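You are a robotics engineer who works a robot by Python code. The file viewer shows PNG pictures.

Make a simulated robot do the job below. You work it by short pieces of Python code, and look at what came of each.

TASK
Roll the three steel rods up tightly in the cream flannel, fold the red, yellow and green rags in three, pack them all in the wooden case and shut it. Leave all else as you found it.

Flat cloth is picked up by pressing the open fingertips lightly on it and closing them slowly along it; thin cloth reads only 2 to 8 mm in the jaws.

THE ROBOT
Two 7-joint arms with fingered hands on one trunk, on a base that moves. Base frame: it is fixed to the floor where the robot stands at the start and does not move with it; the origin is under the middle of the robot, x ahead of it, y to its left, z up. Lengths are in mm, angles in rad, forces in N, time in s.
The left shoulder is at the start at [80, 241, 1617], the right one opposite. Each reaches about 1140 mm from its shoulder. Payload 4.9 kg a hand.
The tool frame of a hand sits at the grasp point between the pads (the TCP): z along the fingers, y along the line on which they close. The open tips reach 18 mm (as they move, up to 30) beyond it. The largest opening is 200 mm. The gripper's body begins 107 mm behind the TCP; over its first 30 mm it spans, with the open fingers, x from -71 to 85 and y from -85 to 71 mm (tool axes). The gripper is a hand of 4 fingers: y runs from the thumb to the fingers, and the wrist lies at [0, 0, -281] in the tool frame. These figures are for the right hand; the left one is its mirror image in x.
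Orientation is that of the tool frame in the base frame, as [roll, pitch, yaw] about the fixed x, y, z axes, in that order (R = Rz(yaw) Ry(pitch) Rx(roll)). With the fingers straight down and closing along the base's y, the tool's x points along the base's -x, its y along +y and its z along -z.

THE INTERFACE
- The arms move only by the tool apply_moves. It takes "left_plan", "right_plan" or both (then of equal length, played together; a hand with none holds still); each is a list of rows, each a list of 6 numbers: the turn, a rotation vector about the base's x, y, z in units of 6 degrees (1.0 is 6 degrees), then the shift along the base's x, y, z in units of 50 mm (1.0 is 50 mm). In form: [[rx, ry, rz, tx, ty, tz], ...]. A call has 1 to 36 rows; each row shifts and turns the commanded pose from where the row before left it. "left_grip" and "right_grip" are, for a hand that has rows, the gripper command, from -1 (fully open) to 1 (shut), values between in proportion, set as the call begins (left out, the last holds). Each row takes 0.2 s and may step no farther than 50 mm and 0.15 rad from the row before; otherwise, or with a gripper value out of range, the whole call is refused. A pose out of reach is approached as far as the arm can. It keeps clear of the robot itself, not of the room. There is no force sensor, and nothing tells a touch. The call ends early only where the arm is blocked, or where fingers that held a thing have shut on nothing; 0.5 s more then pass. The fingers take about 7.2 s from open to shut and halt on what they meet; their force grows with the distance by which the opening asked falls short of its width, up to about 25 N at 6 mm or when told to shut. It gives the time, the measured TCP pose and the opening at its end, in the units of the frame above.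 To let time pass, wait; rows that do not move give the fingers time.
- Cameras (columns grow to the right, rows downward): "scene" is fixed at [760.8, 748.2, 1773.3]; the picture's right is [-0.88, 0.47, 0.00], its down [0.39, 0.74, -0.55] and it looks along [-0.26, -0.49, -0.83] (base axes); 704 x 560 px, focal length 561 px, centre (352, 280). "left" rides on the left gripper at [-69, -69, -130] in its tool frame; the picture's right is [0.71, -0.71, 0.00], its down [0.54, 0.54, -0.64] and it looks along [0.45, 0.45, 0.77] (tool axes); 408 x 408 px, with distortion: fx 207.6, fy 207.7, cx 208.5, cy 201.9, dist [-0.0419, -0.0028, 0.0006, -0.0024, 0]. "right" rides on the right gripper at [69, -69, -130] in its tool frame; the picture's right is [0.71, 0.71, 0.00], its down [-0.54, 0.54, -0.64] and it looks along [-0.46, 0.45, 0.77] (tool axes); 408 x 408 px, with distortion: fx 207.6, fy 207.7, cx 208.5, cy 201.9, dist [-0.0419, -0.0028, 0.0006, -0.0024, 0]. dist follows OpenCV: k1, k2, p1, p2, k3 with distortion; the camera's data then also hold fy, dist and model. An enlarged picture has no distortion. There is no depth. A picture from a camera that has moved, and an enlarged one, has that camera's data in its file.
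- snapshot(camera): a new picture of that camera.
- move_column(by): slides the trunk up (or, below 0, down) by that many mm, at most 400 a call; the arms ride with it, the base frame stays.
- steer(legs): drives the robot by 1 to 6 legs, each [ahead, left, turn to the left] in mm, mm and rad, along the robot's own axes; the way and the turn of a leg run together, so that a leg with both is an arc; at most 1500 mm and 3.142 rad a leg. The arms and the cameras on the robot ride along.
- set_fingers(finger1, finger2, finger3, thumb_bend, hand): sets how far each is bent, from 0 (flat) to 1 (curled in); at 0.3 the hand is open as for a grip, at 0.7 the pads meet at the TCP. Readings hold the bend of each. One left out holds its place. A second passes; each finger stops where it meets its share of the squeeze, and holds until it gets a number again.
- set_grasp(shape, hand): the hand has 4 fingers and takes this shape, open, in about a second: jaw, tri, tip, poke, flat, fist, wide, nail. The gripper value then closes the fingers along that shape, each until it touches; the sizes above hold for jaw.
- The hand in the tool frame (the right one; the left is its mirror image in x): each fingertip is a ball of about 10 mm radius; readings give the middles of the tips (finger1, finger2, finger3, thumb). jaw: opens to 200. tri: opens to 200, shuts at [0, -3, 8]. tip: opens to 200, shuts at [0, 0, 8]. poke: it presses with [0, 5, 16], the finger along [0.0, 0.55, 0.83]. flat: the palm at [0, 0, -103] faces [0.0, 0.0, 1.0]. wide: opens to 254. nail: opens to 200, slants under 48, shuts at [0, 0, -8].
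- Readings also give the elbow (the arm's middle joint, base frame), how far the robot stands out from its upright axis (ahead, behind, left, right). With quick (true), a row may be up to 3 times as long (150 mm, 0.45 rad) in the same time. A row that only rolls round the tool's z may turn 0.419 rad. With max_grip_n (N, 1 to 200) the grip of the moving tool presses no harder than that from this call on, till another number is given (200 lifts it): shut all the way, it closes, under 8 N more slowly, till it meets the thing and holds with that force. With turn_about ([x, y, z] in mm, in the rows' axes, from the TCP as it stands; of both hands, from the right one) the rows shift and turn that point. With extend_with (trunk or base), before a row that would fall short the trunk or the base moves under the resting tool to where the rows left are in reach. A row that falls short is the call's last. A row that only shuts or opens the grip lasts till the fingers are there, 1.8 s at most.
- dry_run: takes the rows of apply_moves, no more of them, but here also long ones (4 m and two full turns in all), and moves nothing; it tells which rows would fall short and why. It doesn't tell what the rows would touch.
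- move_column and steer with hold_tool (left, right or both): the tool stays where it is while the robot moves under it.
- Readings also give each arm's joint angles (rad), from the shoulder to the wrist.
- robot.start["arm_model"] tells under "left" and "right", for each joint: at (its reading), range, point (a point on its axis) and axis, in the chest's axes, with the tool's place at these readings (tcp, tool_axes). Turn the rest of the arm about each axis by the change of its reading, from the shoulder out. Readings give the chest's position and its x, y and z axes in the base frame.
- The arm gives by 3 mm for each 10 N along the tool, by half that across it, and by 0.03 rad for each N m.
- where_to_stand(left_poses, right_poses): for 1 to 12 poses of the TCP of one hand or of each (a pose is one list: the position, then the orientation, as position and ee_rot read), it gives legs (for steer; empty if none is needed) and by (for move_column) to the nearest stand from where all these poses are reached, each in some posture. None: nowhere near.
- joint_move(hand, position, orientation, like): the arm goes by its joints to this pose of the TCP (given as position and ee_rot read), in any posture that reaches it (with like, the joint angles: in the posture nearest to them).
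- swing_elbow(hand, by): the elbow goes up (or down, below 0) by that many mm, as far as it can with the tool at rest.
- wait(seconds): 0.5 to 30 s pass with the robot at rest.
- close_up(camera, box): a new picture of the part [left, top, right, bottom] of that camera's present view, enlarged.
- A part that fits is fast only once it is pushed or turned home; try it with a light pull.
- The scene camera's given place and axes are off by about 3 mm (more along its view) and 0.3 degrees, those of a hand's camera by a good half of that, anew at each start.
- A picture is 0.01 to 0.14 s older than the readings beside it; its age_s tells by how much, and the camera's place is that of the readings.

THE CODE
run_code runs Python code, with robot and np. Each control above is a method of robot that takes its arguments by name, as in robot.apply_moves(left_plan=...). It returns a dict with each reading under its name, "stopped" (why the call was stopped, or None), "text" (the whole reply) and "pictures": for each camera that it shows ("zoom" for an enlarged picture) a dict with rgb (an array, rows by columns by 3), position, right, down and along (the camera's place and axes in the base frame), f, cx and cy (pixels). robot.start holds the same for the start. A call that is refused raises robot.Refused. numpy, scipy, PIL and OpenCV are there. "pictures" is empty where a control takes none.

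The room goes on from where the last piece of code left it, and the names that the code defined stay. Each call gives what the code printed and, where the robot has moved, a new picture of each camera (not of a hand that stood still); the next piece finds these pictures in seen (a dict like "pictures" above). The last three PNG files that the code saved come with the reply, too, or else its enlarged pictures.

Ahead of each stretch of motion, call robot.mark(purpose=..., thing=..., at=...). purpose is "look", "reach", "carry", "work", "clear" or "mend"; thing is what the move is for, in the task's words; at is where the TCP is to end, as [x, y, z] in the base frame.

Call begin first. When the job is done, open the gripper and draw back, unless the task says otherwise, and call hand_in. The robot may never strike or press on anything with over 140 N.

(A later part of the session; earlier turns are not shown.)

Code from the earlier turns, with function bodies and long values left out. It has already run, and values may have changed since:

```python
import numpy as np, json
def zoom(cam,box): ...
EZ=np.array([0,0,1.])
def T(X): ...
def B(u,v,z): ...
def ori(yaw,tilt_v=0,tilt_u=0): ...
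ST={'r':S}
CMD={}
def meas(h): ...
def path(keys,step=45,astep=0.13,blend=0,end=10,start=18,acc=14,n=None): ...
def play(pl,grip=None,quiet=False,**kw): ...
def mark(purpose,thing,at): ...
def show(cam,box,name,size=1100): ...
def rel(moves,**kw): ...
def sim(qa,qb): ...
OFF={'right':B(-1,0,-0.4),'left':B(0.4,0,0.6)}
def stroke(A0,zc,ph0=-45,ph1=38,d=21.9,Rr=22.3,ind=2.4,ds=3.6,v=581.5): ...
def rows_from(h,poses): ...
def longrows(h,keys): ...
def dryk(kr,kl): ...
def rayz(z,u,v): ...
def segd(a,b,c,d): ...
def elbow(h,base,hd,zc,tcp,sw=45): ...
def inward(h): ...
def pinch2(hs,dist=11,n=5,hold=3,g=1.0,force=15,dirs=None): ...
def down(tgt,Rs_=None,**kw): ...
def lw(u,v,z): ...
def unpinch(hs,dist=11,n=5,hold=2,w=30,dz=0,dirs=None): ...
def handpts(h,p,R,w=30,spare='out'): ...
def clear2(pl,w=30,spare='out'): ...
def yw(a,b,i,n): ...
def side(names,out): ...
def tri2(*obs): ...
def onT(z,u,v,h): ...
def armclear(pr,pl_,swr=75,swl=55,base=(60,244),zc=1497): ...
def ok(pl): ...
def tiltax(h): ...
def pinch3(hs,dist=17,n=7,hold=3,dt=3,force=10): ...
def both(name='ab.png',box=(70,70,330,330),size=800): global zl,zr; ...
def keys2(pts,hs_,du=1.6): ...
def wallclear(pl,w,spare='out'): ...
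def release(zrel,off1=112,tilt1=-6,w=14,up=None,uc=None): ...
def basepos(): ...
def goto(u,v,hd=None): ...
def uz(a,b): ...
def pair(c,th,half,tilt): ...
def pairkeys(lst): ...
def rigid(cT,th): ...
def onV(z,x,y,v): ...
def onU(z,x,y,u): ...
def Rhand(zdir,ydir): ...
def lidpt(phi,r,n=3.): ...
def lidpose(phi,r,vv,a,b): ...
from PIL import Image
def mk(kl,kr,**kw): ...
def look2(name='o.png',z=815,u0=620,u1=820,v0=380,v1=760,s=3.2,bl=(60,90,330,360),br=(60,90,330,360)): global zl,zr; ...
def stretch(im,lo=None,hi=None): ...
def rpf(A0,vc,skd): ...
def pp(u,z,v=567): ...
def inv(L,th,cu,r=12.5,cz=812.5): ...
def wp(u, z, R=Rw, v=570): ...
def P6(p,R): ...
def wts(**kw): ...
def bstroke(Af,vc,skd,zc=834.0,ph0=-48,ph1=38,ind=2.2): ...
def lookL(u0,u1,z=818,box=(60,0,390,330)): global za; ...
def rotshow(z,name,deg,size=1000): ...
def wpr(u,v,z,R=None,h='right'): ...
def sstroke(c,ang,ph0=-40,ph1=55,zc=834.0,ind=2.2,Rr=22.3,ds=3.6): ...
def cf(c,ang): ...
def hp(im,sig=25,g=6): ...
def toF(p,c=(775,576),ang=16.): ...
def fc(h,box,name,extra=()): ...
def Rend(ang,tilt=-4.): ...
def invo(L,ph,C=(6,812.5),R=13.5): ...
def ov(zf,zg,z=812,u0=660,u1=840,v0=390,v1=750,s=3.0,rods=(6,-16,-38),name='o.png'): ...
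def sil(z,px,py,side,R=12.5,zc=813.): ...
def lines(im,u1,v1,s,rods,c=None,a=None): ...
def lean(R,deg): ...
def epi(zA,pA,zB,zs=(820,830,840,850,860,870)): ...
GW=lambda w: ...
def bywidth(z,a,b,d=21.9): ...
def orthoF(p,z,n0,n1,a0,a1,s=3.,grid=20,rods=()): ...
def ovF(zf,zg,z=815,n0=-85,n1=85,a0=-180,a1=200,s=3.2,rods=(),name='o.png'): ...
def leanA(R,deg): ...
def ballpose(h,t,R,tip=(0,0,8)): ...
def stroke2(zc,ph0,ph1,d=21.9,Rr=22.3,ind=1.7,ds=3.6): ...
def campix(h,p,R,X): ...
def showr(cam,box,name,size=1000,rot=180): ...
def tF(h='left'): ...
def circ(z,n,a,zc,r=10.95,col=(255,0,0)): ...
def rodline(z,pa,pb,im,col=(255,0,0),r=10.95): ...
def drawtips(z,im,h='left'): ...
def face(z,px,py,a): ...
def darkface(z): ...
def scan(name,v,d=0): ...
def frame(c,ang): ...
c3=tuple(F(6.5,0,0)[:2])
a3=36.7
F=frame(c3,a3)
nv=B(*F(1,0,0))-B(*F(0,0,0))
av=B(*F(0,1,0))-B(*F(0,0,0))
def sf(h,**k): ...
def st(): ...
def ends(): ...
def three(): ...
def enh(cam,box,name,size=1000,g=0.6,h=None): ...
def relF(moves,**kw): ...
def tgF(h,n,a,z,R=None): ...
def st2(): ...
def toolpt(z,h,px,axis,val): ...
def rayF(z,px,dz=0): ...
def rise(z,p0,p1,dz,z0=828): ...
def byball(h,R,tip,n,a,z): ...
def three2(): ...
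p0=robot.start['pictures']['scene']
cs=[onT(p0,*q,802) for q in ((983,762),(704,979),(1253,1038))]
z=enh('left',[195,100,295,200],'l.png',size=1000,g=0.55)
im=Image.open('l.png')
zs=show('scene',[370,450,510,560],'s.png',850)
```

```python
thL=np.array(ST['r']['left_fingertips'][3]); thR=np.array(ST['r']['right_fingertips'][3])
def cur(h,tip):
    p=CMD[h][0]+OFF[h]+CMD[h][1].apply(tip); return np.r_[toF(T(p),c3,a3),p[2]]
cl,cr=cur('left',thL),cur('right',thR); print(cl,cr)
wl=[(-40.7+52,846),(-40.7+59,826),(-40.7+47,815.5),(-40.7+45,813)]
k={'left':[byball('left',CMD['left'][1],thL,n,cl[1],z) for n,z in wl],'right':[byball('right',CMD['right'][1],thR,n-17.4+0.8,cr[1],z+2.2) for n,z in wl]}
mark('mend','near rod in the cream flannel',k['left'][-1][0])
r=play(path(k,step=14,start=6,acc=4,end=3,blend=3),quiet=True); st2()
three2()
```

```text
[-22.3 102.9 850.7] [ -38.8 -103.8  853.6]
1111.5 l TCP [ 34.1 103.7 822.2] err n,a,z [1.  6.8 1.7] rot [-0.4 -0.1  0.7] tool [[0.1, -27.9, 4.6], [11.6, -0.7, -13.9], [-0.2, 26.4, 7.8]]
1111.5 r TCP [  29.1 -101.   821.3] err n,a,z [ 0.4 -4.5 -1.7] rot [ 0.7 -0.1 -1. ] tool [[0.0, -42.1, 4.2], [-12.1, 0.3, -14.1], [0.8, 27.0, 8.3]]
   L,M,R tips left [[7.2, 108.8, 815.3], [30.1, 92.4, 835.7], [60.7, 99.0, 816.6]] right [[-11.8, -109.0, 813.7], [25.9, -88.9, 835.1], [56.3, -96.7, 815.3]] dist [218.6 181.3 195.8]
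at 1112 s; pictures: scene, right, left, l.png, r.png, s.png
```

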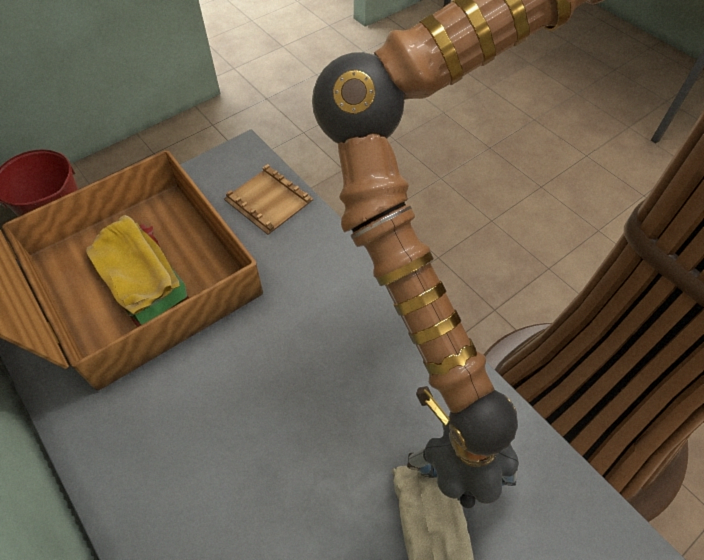

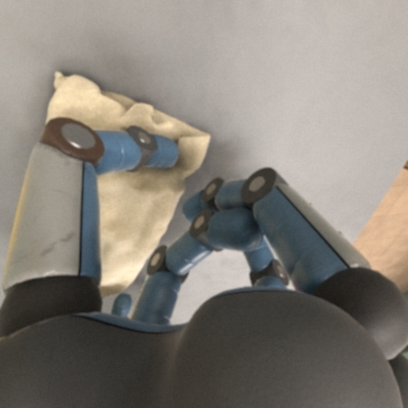

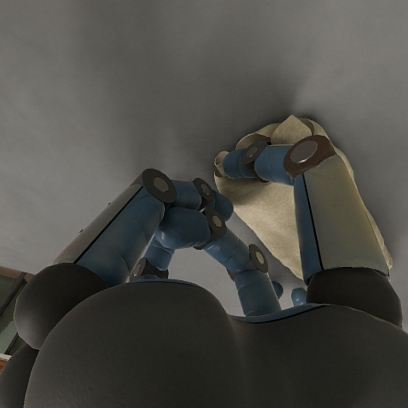

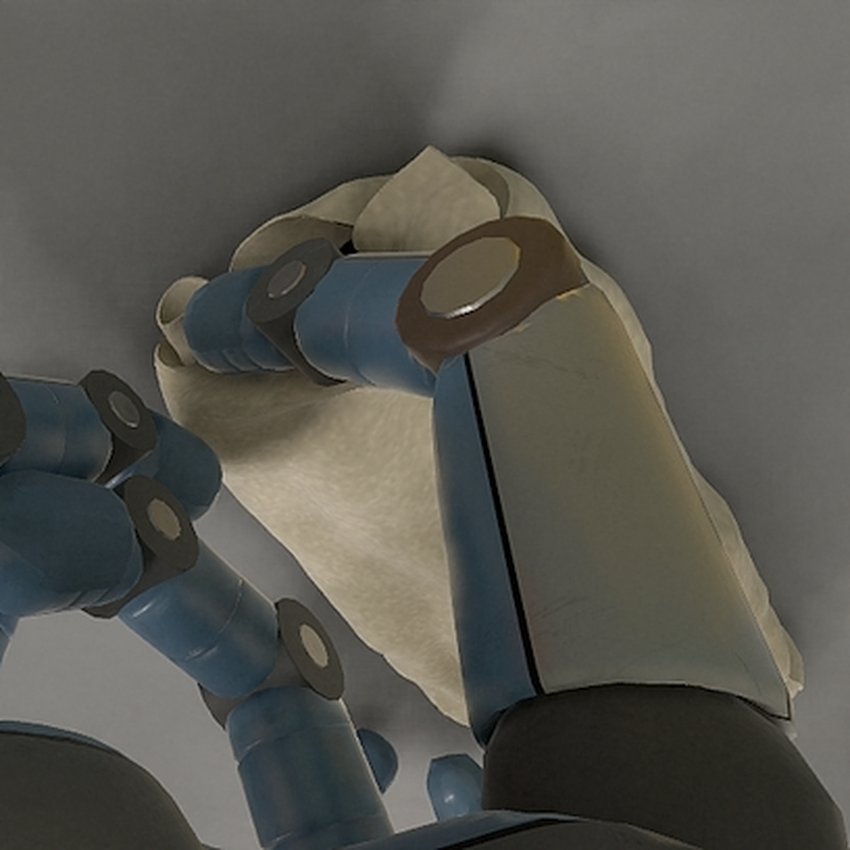

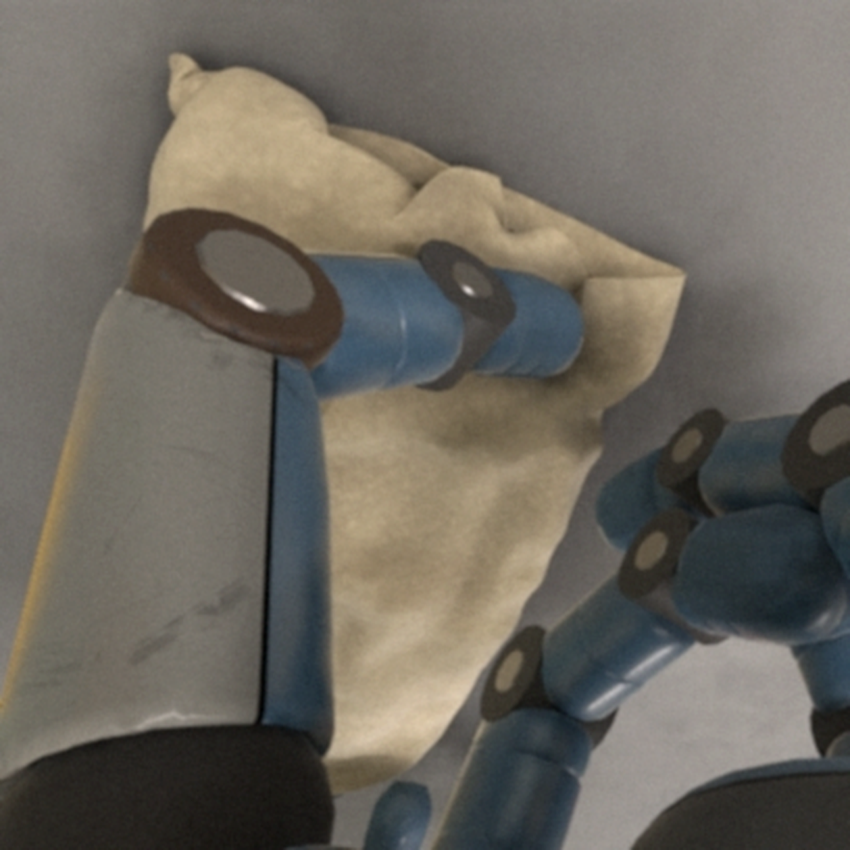

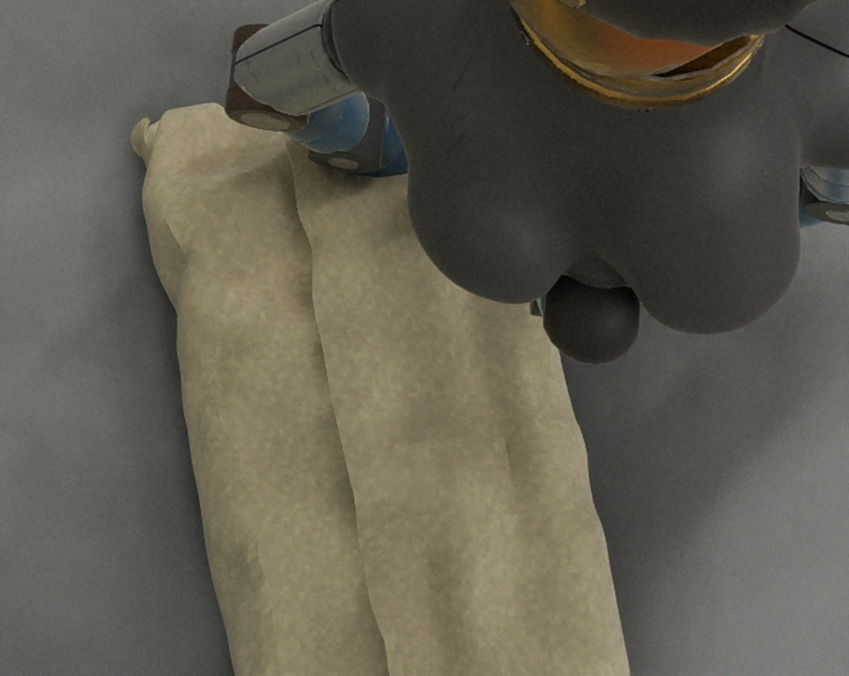

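```python
cM=F(-24.3,0,0)[:2]; print(cM)
a4=31.7
EL=ori(-a4-180); ER=ori(-a4)
print(EL.apply([0,-1,0])@av, ER.apply([0,-1,0])@av, EL.apply([-1,0,0])@nv, ER.apply([1,0,0])@nv)
k={'left':[(CMD['left'][0]+16*av+1*EZ,CMD['left'][1]),(CMD['left'][0]+18*av+36*EZ,CMD['left'][1]),tgF('left',0,125,868,ori(-a3-225)),tgF('left',-2,110,868,EL)],
   'right':[(CMD['right'][0]-15*av+1*EZ,CMD['right'][1]),(CMD['right'][0]-18*av+36*EZ,CMD['right'][1]),tgF('right',-10,-125,868,ori(-a3+45)),tgF('right',-18,-110,868,ER)]}
pl=path(k,blend=3,start=8,acc=12)
print(ok(pl),len(pl['left']))
```

```text
(np.float64(687.8816992755438), np.float64(573.8507400385386))
0.9961946980917405 -0.9961946980917407 0.9961946980917405 0.9961946980917408
True 16
at 1112 s; pictures: scene
```

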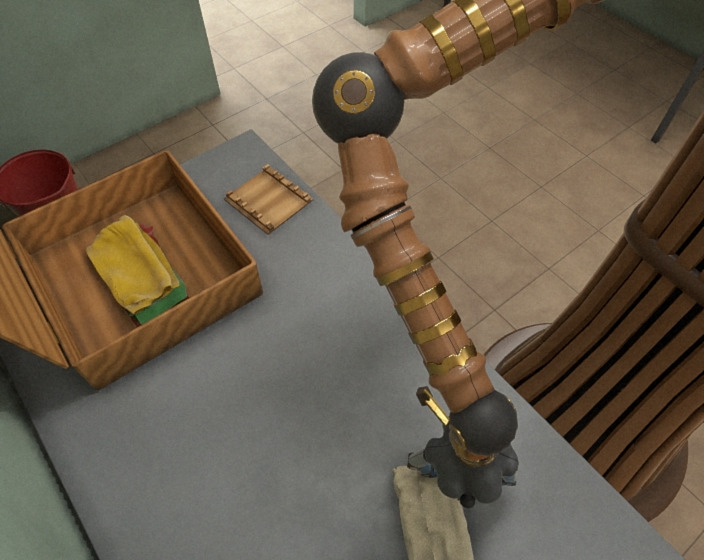

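```python
mark('clear','near rod in the cream flannel',k['left'][1][0])
r=play(path({h:k[h][:2] for h in k},blend=3,start=8,acc=10),quiet=True)
mark('reach','flap of the cream flannel',k['left'][-1][0])
robot.set_fingers(hand='right',finger1=0.56,finger3=0.37,thumb_bend=0.42)
robot.set_fingers(hand='left',finger1=0.56,finger3=0.37,thumb_bend=0.42)
r=play(path({h:k[h][2:] for h in k},blend=3,start=14,acc=14),quiet=True)
robot.set_fingers(hand='right',finger2=1.0)
ST['r']=robot.set_fingers(hand='left',finger2=1.0)
c3=np.array(cM); a3=a4; F=frame(c3,a3)
av=B(np.sin(np.radians(a3)),np.cos(np.radians(a3)),0); nv=B(-np.cos(np.radians(a3)),np.sin(np.radians(a3)),0)
ST['r']=robot.wait(seconds=0.5)
def st3():
    r=ST['r']; P={}
    for h in ('left','right'):
        p=T(meas(h)[0]); e=meas(h)[0]-CMD[h][0]-OFF[h]; P[h]=t=np.array(tF(h))
        print('%.1f'%r['t'],h[0],'TCP',np.r_[toF(p,c3,a3),p[2]].round(1),'err',np.round([e@nv,e@av,e[2]],1),r[h+'_bend'],'near',t[0],'far',t[2],'thumb',t[3],'gap %.1f'%(np.linalg.norm(t[0]-t[2])-20))
    print('   ends %.1f'%np.linalg.norm(P['left'][3]-P['right'][3]))
st3(); print(ST['r']['left_joint angles'],ST['r']['right_joint angles'],ST['r']['left_fingertips'],ST['r']['right_fingertips'])
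zl=zoom('left',[0,0,408,408]); zr=zoom('right',[0,0,408,408]); zs=zoom('scene',[370,440,510,560])
ims=[orthoF(z,820,-80,70,-170,170,3.4,rods=[(-22,-100,100),(0,-100,100),(22,-100,100)]) for z in (zs,zl,zr)]
im=Image.new('RGB',(ims[0].size[0],ims[0].size[1]*3))
for i,x in enumerate(ims): im.paste(x,(0,i*ims[0].size[1]))
im.save('o.png')
```

```text
1122.1 l TCP [ 13.3 111.6 868.6] err [0.7 0.1 0.6] [0.56, 0.92, 0.37, 0.42] near [ 57.8 111.3 861.4] far [-77.5 111.6 859.8] thumb [ 14.1 191.6 860.6] gap 115.3
1122.1 r TCP [  16.1 -109.1  867.9] err [ 0.2 -0.  -0.1] [0.56, 1.0, 0.37, 0.42] near [  61.1 -108.8  860.2] far [ -75.4 -108.2  859. ] thumb [  16.6 -189.2  860.2] gap 116.5
   ends 380.8
[0.497, 1.353, -2.128, 1.468, 1.377, -1.004, -1.031] [0.562, 1.173, -2.032, 1.751, 1.065, -1.227, 0.342] [[-44.5, 0.4, 7.4], [-0.4, -24.1, -36.8], [90.8, -0.2, 8.4], [-0.9, -80.0, 7.7]] [[45.0, 0.5, 7.8], [-0.2, -26.2, -58.8], [-91.5, 0.3, 8.7], [1.0, -80.1, 7.7]]
at 1122 s; pictures: scene, right, left, o.png
```

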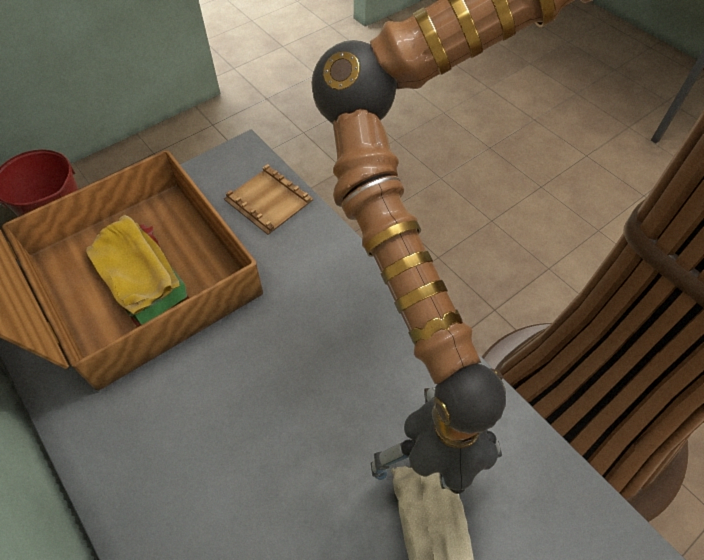

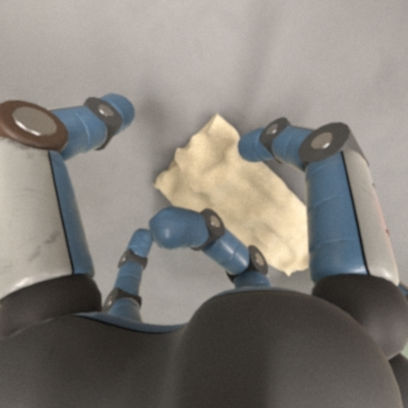

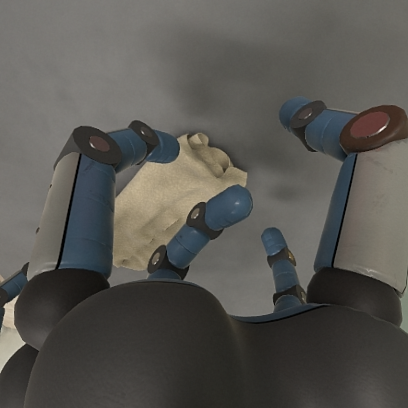

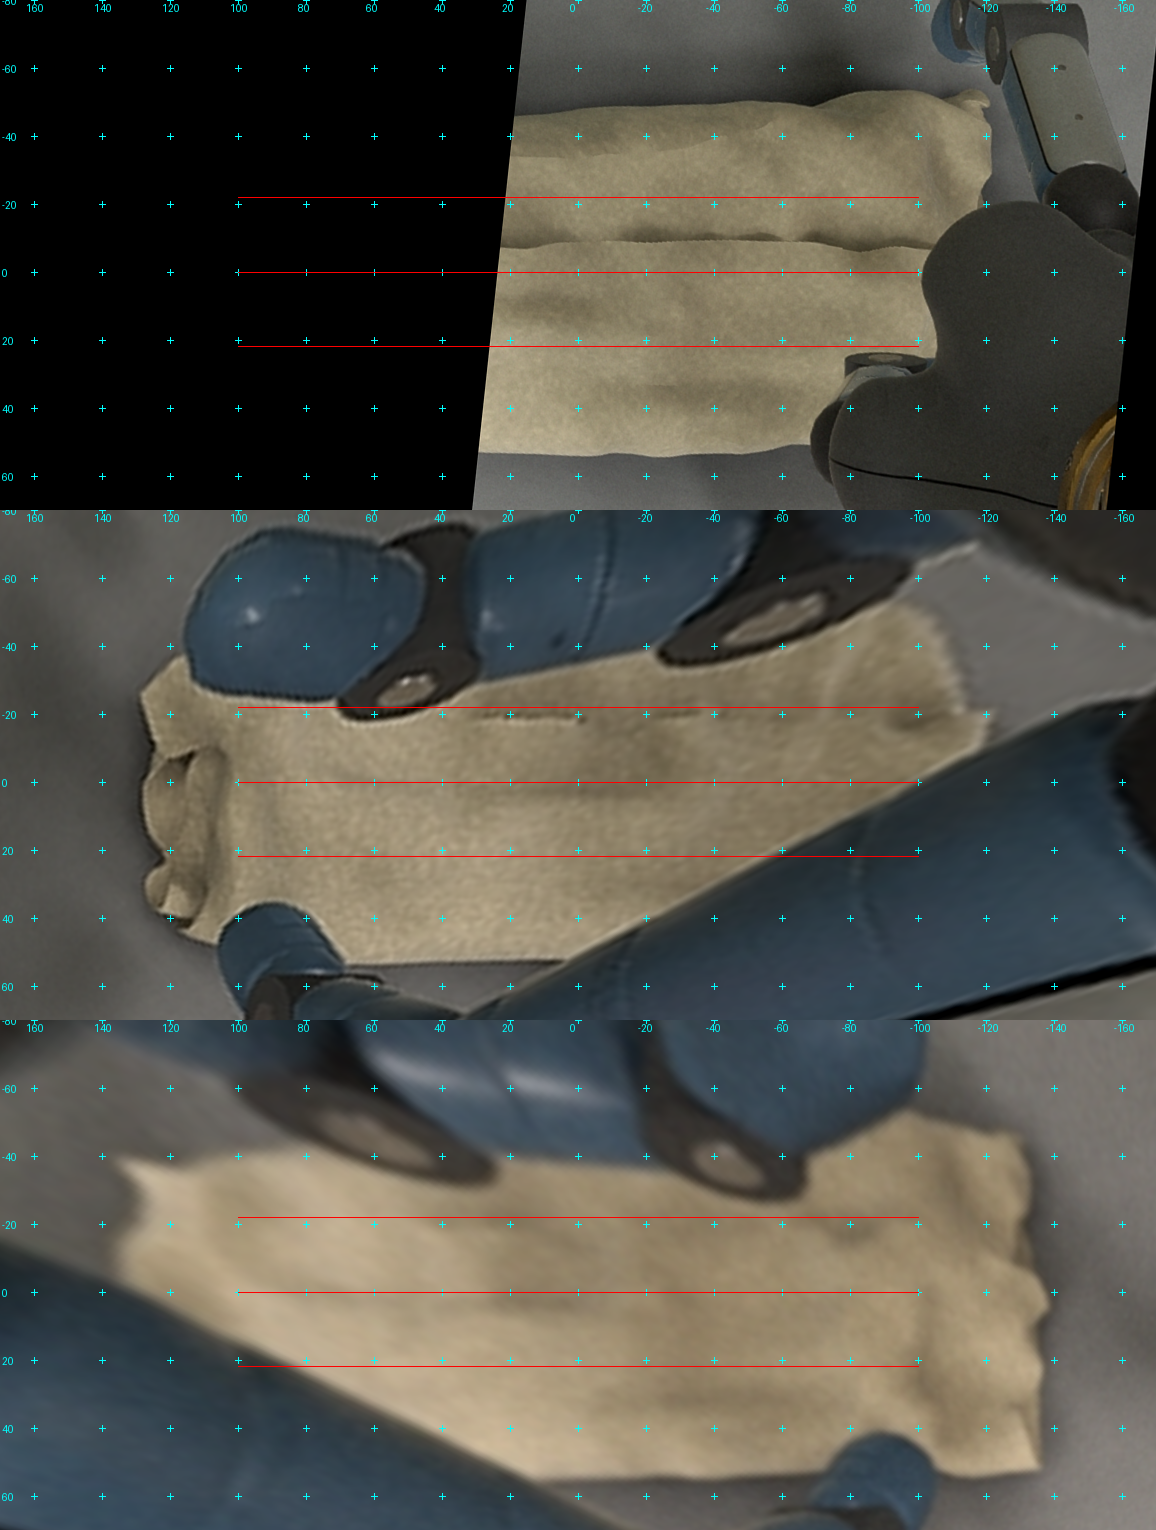

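```python
for h in ('left','right'): OFF[h]=meas(h)[0]-CMD[h][0]
f1={h:np.array(ST['r'][h+'_fingertips'][0]) for h in ('left','right')}
Rr={'left':EL,'right':ER}; sg={'left':1,'right':-1}
pl=path({h:[byball(h,Rr[h],f1[h],68,sg[h]*79,850),byball(h,Rr[h],f1[h],67,sg[h]*79,813.5)] for h in Rr},blend=5)
print(ok(pl))
r=play(pl,quiet=True); st3()
arc=[(22+21.8*np.cos(t),812.5+21.8*np.sin(t)+ (1.0 if t==0 else 0)) for t in np.radians([0,22,45,68,90])]
w=arc+[(0,834.3),(-20,834.5)]
pl=path({h:[byball(h,Rr[h],f1[h],n,sg[h]*79,z) for n,z in w] for h in Rr},step=8,start=6,acc=2,end=5)
print(ok(pl),len(pl['left']))
mark('work','flap of the cream flannel',pl['left'][-1][0])
r=play(pl,quiet=True); st3()
def three3():
    enh('left',[60,90,300,330],'l.png',size=850,g=0.8)
    enh('right',[110,80,350,320],'r.png',size=850,g=0.95)
    show('scene',[370,450,510,560],'s.png',850)
three3()
```

```text
True
1123.4 l TCP [ 22.7  79.2 820.7] err [ 0.2 -0.2 -0.2] [0.56, 1.0, 0.37, 0.42] near [ 67.3  78.9 813.5] far [-68.   79.2 811.9] thumb [ 23.5 159.2 812.7] gap 115.3
1123.4 r TCP [ 22.5 -79.6 820.8] err [ 0.5 -0.1 -0.5] [0.56, 1.0, 0.37, 0.42] near [ 67.5 -79.4 813.1] far [-69.  -78.7 811.8] thumb [  23.  -159.7  813.1] gap 116.5
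   ends 318.9
True 14
1126.7 l TCP [-65.   78.7 841.6] err [-0.5 -0.7 -0.3] [0.56, 1.0, 0.37, 0.42] near [-20.5  78.4 834.4] far [-155.8   78.7  832.8] thumb [-64.2 158.7 833.6] gap 115.3
1126.7 r TCP [-65.8 -79.8 841.7] err [-0.8 -0.3 -0.6] [0.56, 1.0, 0.37, 0.42] near [-20.8 -79.6 834. ] far [-157.3  -78.9  832.7] thumb [ -65.3 -159.9  833.9] gap 116.5
   ends 318.6
at 1127 s; pictures: scene, right, left, l.png, r.png, s.png
```

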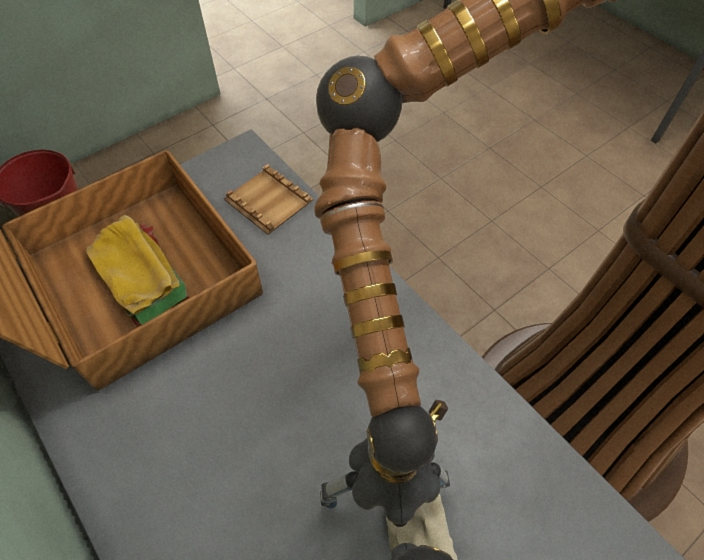

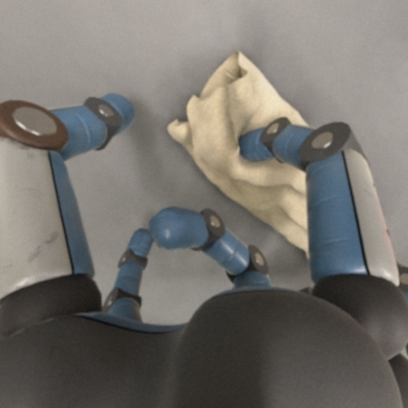

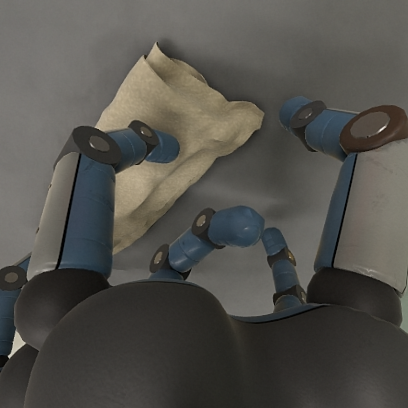

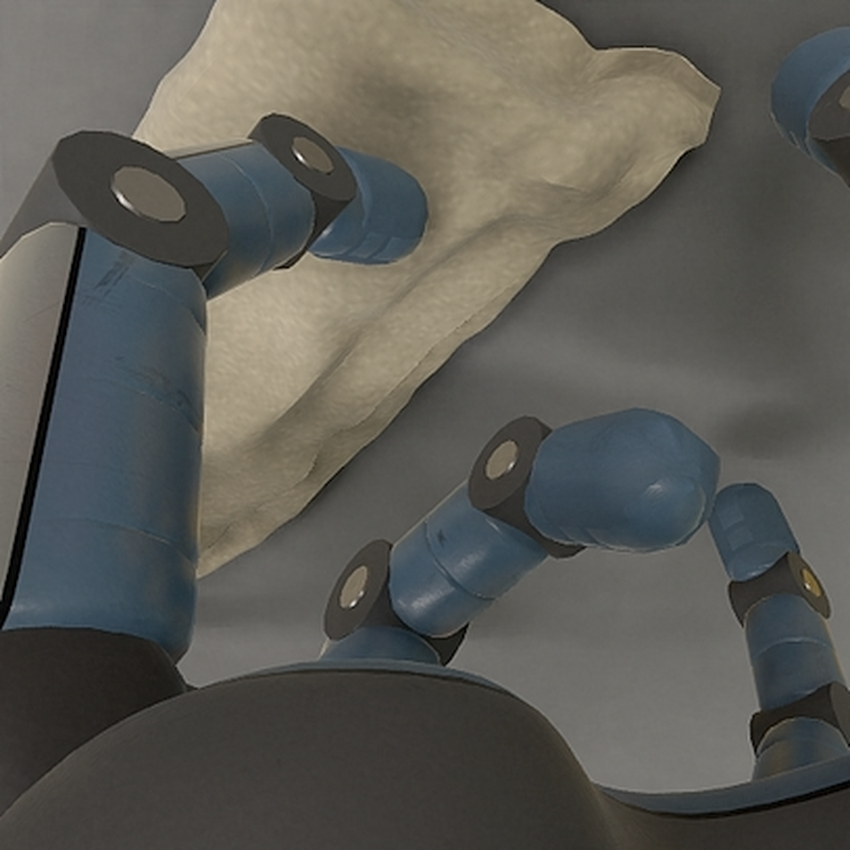

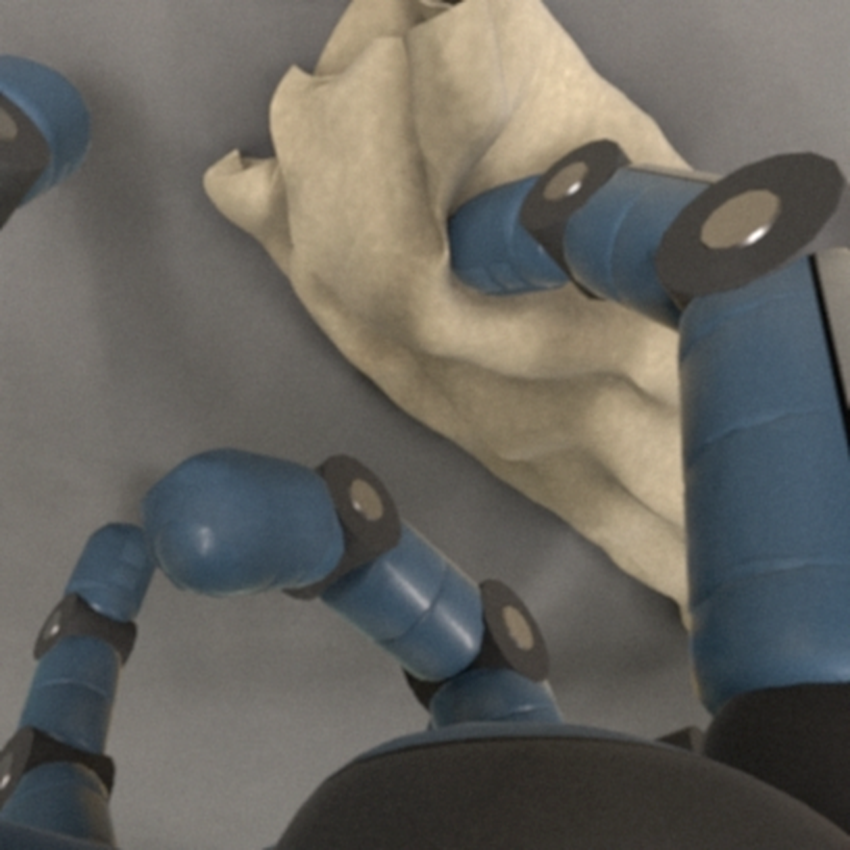

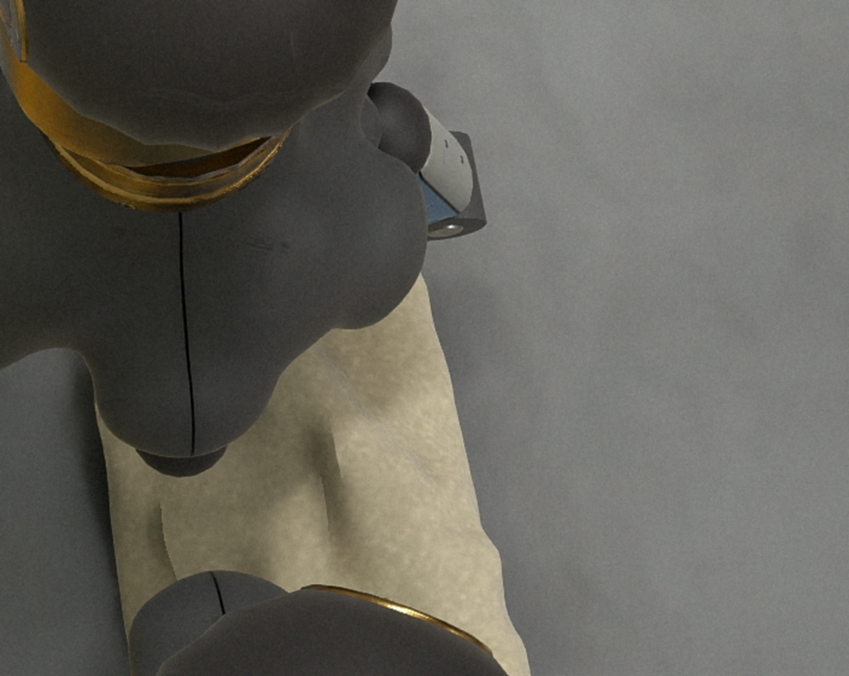

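```python
def ov3(rods=(-22,0,22),z=820,n0=-100,n1=60):
    zl=zoom('left',[0,0,408,408]); zr=zoom('right',[0,0,408,408]); zs=zoom('scene',[360,440,510,560])
    ims=[orthoF(q,z,n0,n1,-170,170,3.3,rods=[(n,-100,100) for n in rods]) for q in (zs,zl,zr)]
    im=Image.new('RGB',(ims[0].size[0],ims[0].size[1]*3))
    for i,x in enumerate(ims): im.paste(x,(0,i*ims[0].size[1]))
    im.save('o.png')
ov3(z=815)
```

```text
at 1127 s; pictures: o.png
```

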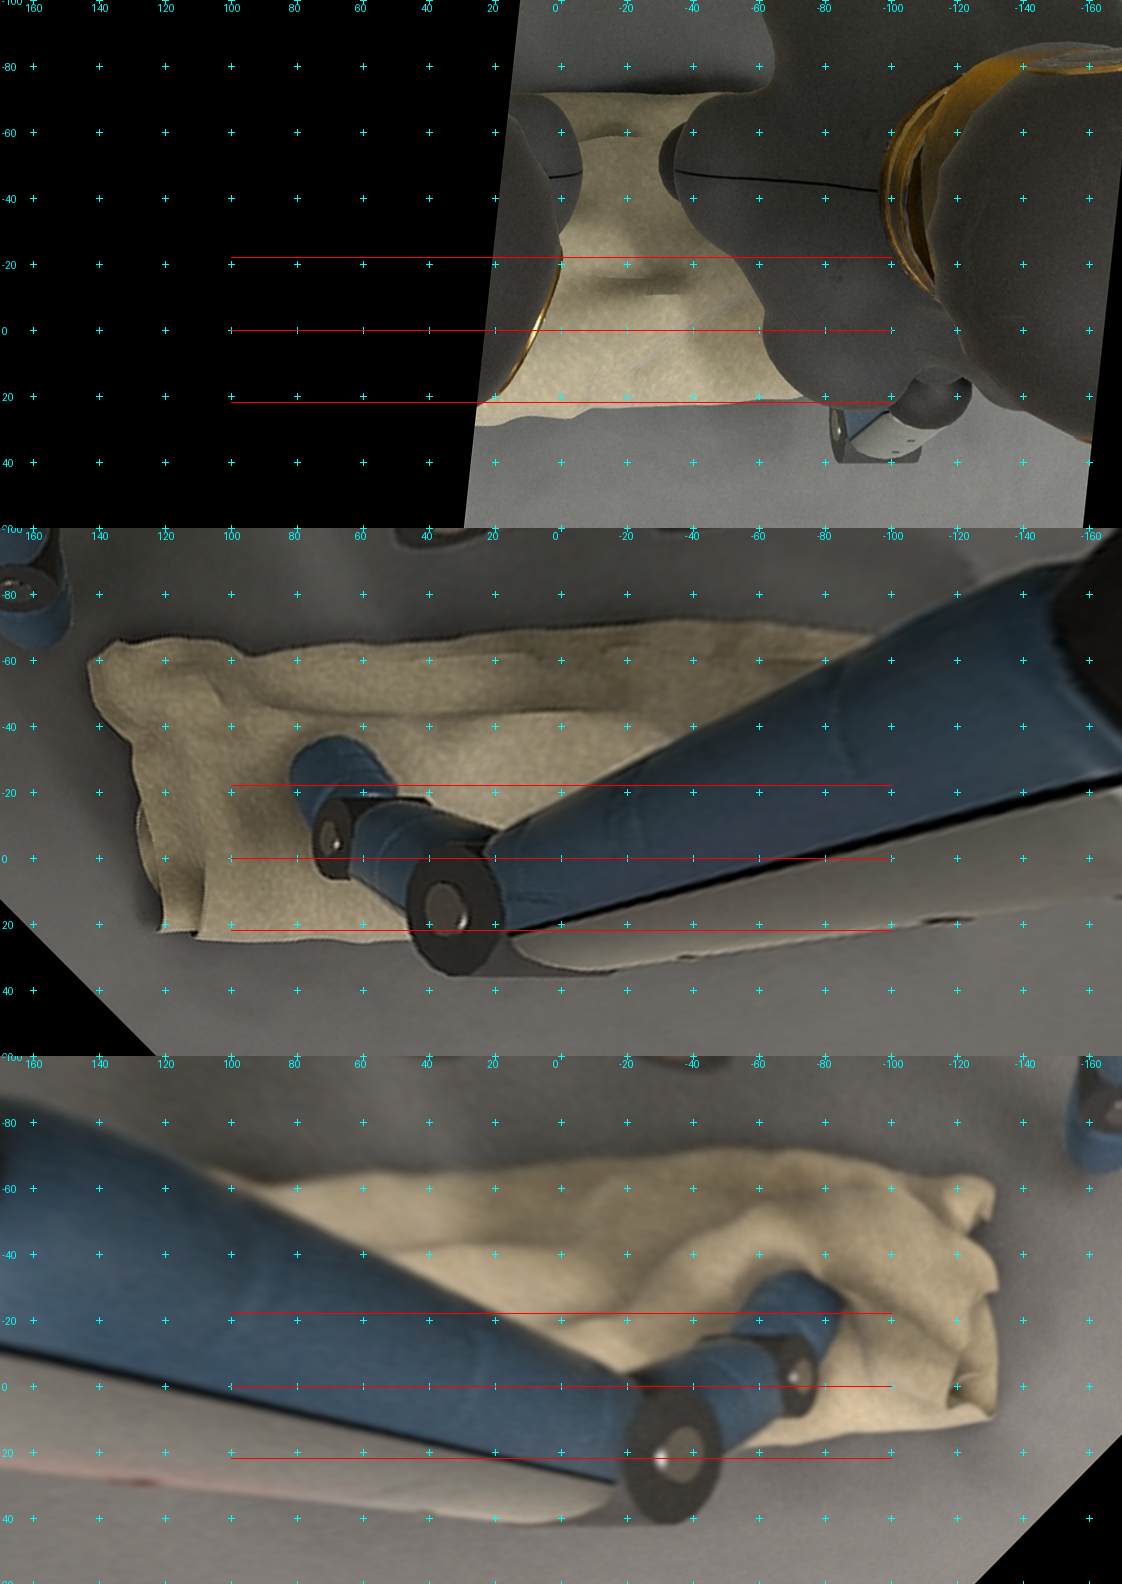

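```python
def both(**k):
    robot.set_fingers(hand='right',**k); ST['r']=robot.set_fingers(hand='left',**k)
r=play(rel({'left':[(0,0,18)],'right':[(0,0,18)]},n=2),quiet=True)
both(finger1=0.51,finger3=0.43)
pl=path({h:[tgF(h,-15,sg[h]*81,858),tgF(h,-15,sg[h]*81,821.5)] for h in Rr},blend=6)
mark('reach','roll of steel rods in the cream flannel',pl['left'][-1][0])
r=play(pl,quiet=True); st3()
both(finger1=0.55,finger3=0.53); st3()
both(finger1=0.573,finger3=0.573); st3()
three3()
```

```text
1130.6 l TCP [-14.7  80.5 821.1] err [ 0.3 -0.5 -0.4] [0.51, 1.0, 0.43, 0.42] near [ 42.4  80.  813.4] far [-91.3  80.1 812.8] thumb [-13.9 160.5 813.1] gap 113.7
1130.6 r TCP [-15.3 -81.3 821.2] err [-0.3 -0.3 -0.3] [0.51, 1.0, 0.43, 0.42] near [ 41.1 -81.3 813.1] far [-92.  -80.7 813.1] thumb [ -14.9 -161.4  813.5] gap 113.1
   ends 321.9
1132.5 l TCP [-14.8  80.4 821.2] err [ 0.2 -0.6 -0.3] [0.54, 1.0, 0.52, 0.42] near [ 33.1  80.6 812.1] far [-69.4  80.3 813. ] thumb [-14.  160.4 813.2] gap 82.5
1132.5 r TCP [-15.3 -81.3 821. ] err [-0.3 -0.3 -0.5] [0.55, 1.0, 0.53, 0.42] near [ 32.4 -81.6 813. ] far [-68.  -81.1 813.1] thumb [ -14.9 -161.4  813.3] gap 80.4
   ends 321.8
1134.4 l TCP [-14.8  80.4 821.3] err [ 0.2 -0.6 -0.2] [0.56, 1.0, 0.57, 0.42] near [ 29.   80.9 812.7] far [-56.5  80.6 813.2] thumb [-14.  160.4 813.3] gap 65.5
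1134.4 r TCP [-15.4 -81.4 821. ] err [-0.4 -0.4 -0.5] [0.57, 1.0, 0.57, 0.42] near [ 26.2 -82.3 814. ] far [-58.  -81.  812.4] thumb [ -14.9 -161.5  813.3] gap 64.2
   ends 321.9
at 1134 s; pictures: scene, right, left, l.png, r.png, s.png
```

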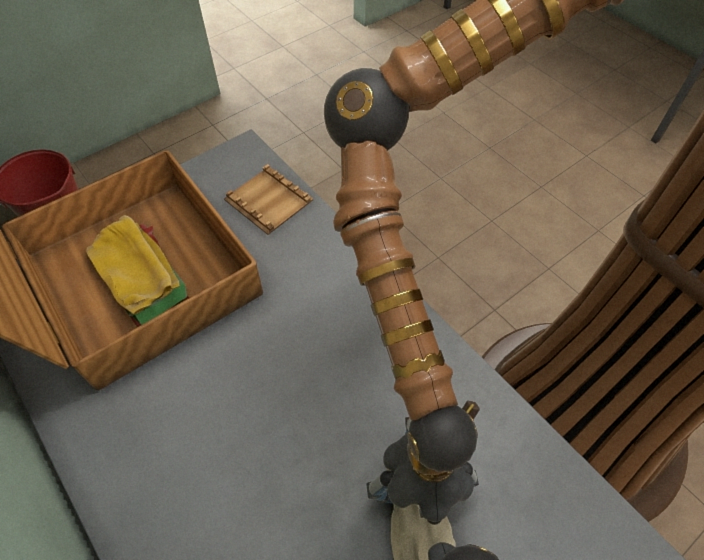

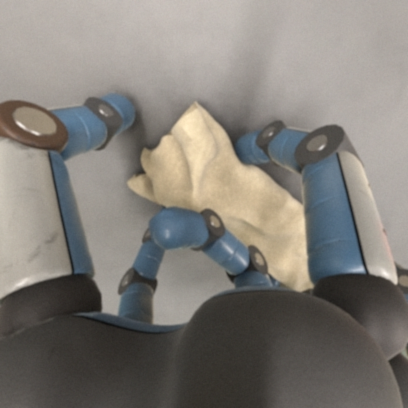

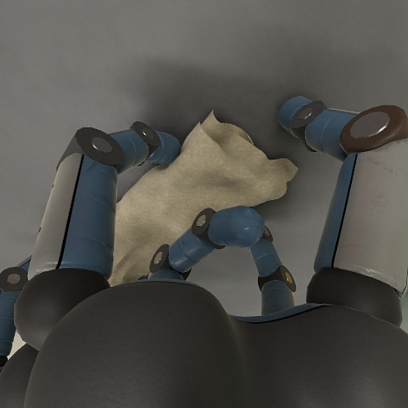

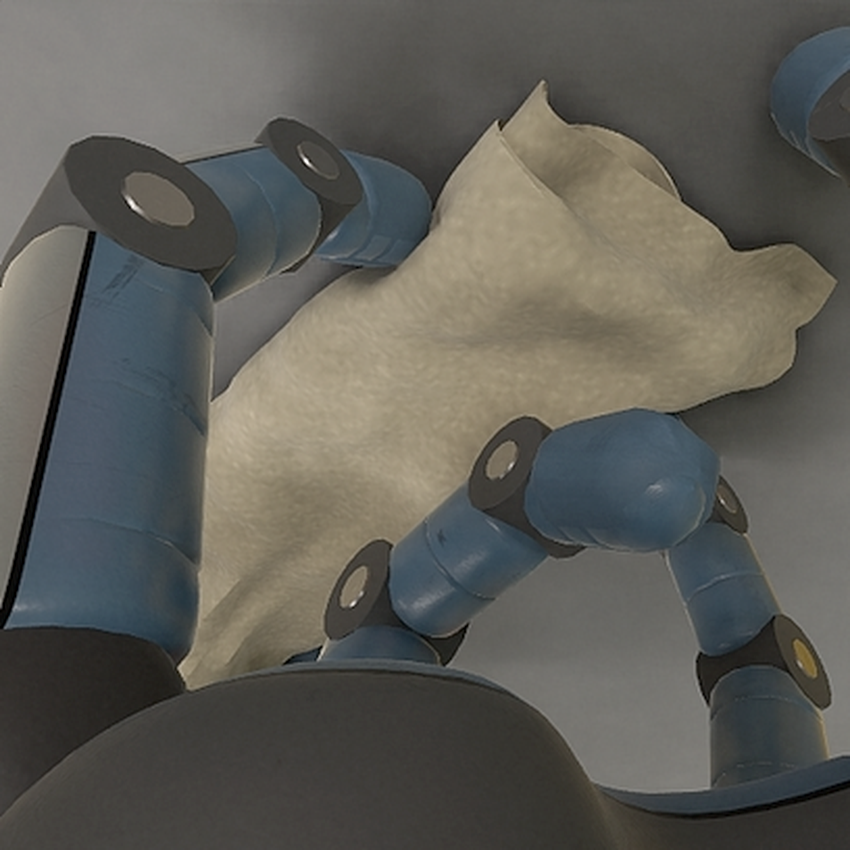

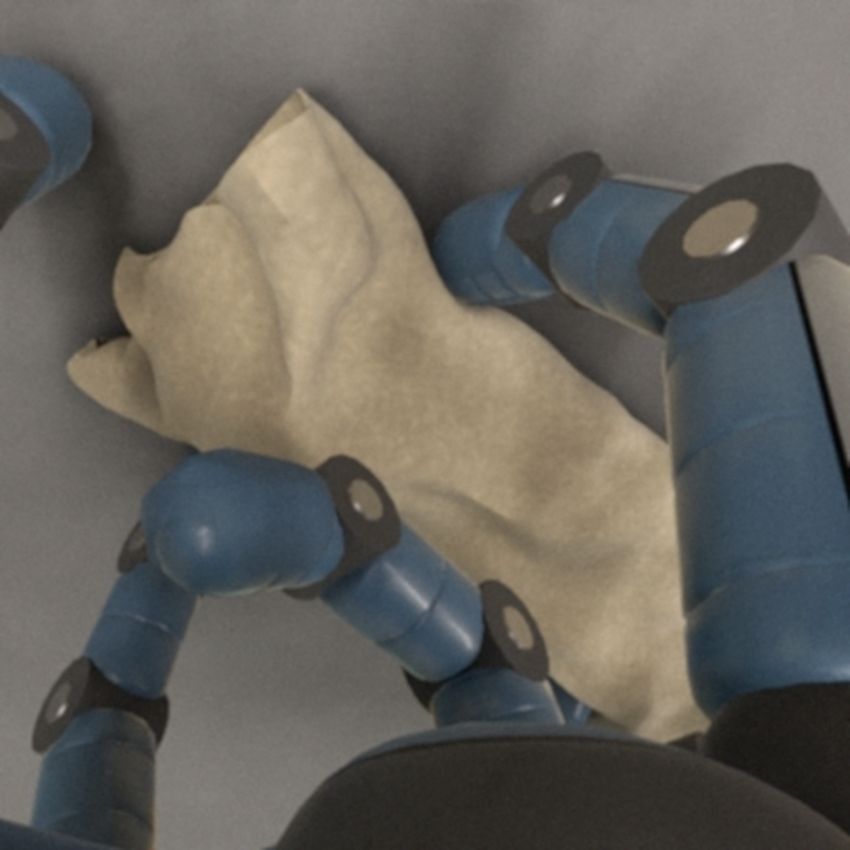

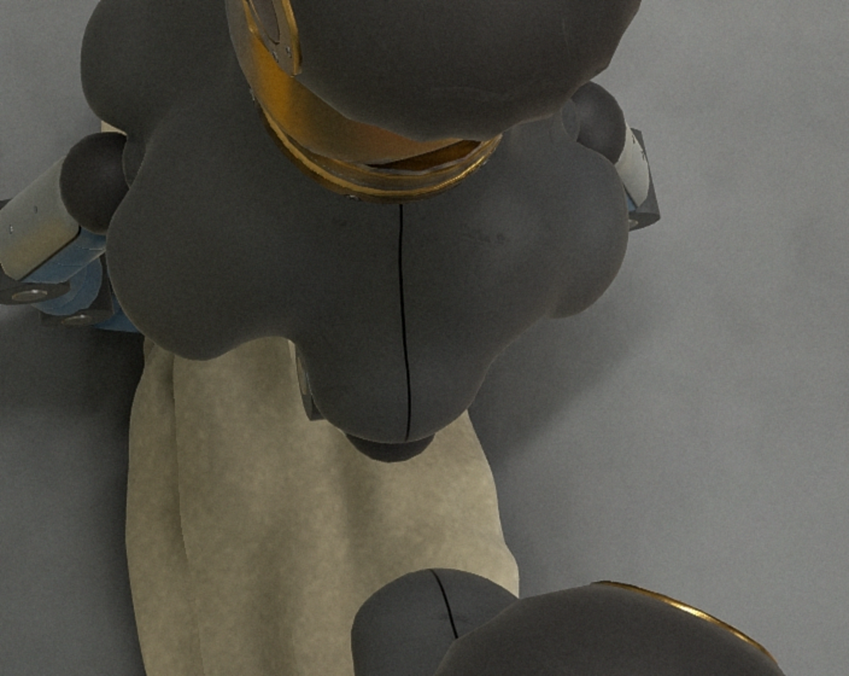

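```python
both(thumb_bend=0.52)
both(thumb_bend=0.59); st3()
both(thumb_bend=0.62); st3()
both(thumb_bend=0.68); st3()
print(ST['r']['left_fingertips'],ST['r']['right_fingertips'])
three3()
```

```text
1138.0 l TCP [-14.8  80.4 821.3] err [ 0.2 -0.6 -0.2] [0.56, 1.0, 0.57, 0.59] near [ 28.1  80.7 813. ] far [-56.5  80.6 813.2] thumb [-15.  118.3 812.1] gap 64.6
1138.0 r TCP [-15.4 -81.4 821. ] err [-0.4 -0.4 -0.5] [0.57, 1.0, 0.57, 0.59] near [ 26.2 -82.3 814. ] far [-58.  -81.  812.4] thumb [ -16.  -119.   812.5] gap 64.2
   ends 237.3
1140.1 l TCP [-14.9  80.6 821.3] err [ 0.1 -0.4 -0.2] [0.56, 1.0, 0.57, 0.62] near [ 28.1  80.8 813. ] far [-56.5  80.8 813.2] thumb [-15.2 111.5 813.4] gap 64.6
1140.1 r TCP [-15.3 -81.4 821. ] err [-0.3 -0.4 -0.5] [0.57, 1.0, 0.57, 0.62] near [ 26.3 -82.3 814. ] far [-57.9 -81.1 812.4] thumb [ -15.7 -112.7  812.7] gap 64.2
   ends 224.2
1142.8 l TCP [-15.1  91.3 822.4] err [-0.1 10.3  0.9] [0.57, 1.0, 0.57, 0.68] near [ 27.8  91.6 814. ] far [-56.8  91.8 814.4] thumb [-15.2 113.3 812.9] gap 64.6
1142.8 r TCP [-16.  -86.5 821.6] err [-1.  -5.5  0.1] [0.57, 1.0, 0.57, 0.67] near [ 25.6 -87.5 814.5] far [-58.5 -85.8 813.7] thumb [ -15.4 -107.9  811.1] gap 64.1
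   ends 221.2
[[-42.9, -0.2, 8.5], [0.0, -26.1, -57.4], [41.7, -0.3, 7.9], [0.2, -21.8, 9.9]] [[41.6, -0.6, 7.1], [-0.2, -26.2, -58.8], [-42.5, 0.6, 7.9], [0.8, -21.2, 10.8]]
at 1145 s; pictures: scene, right, left, l.png, r.png, s.png
```

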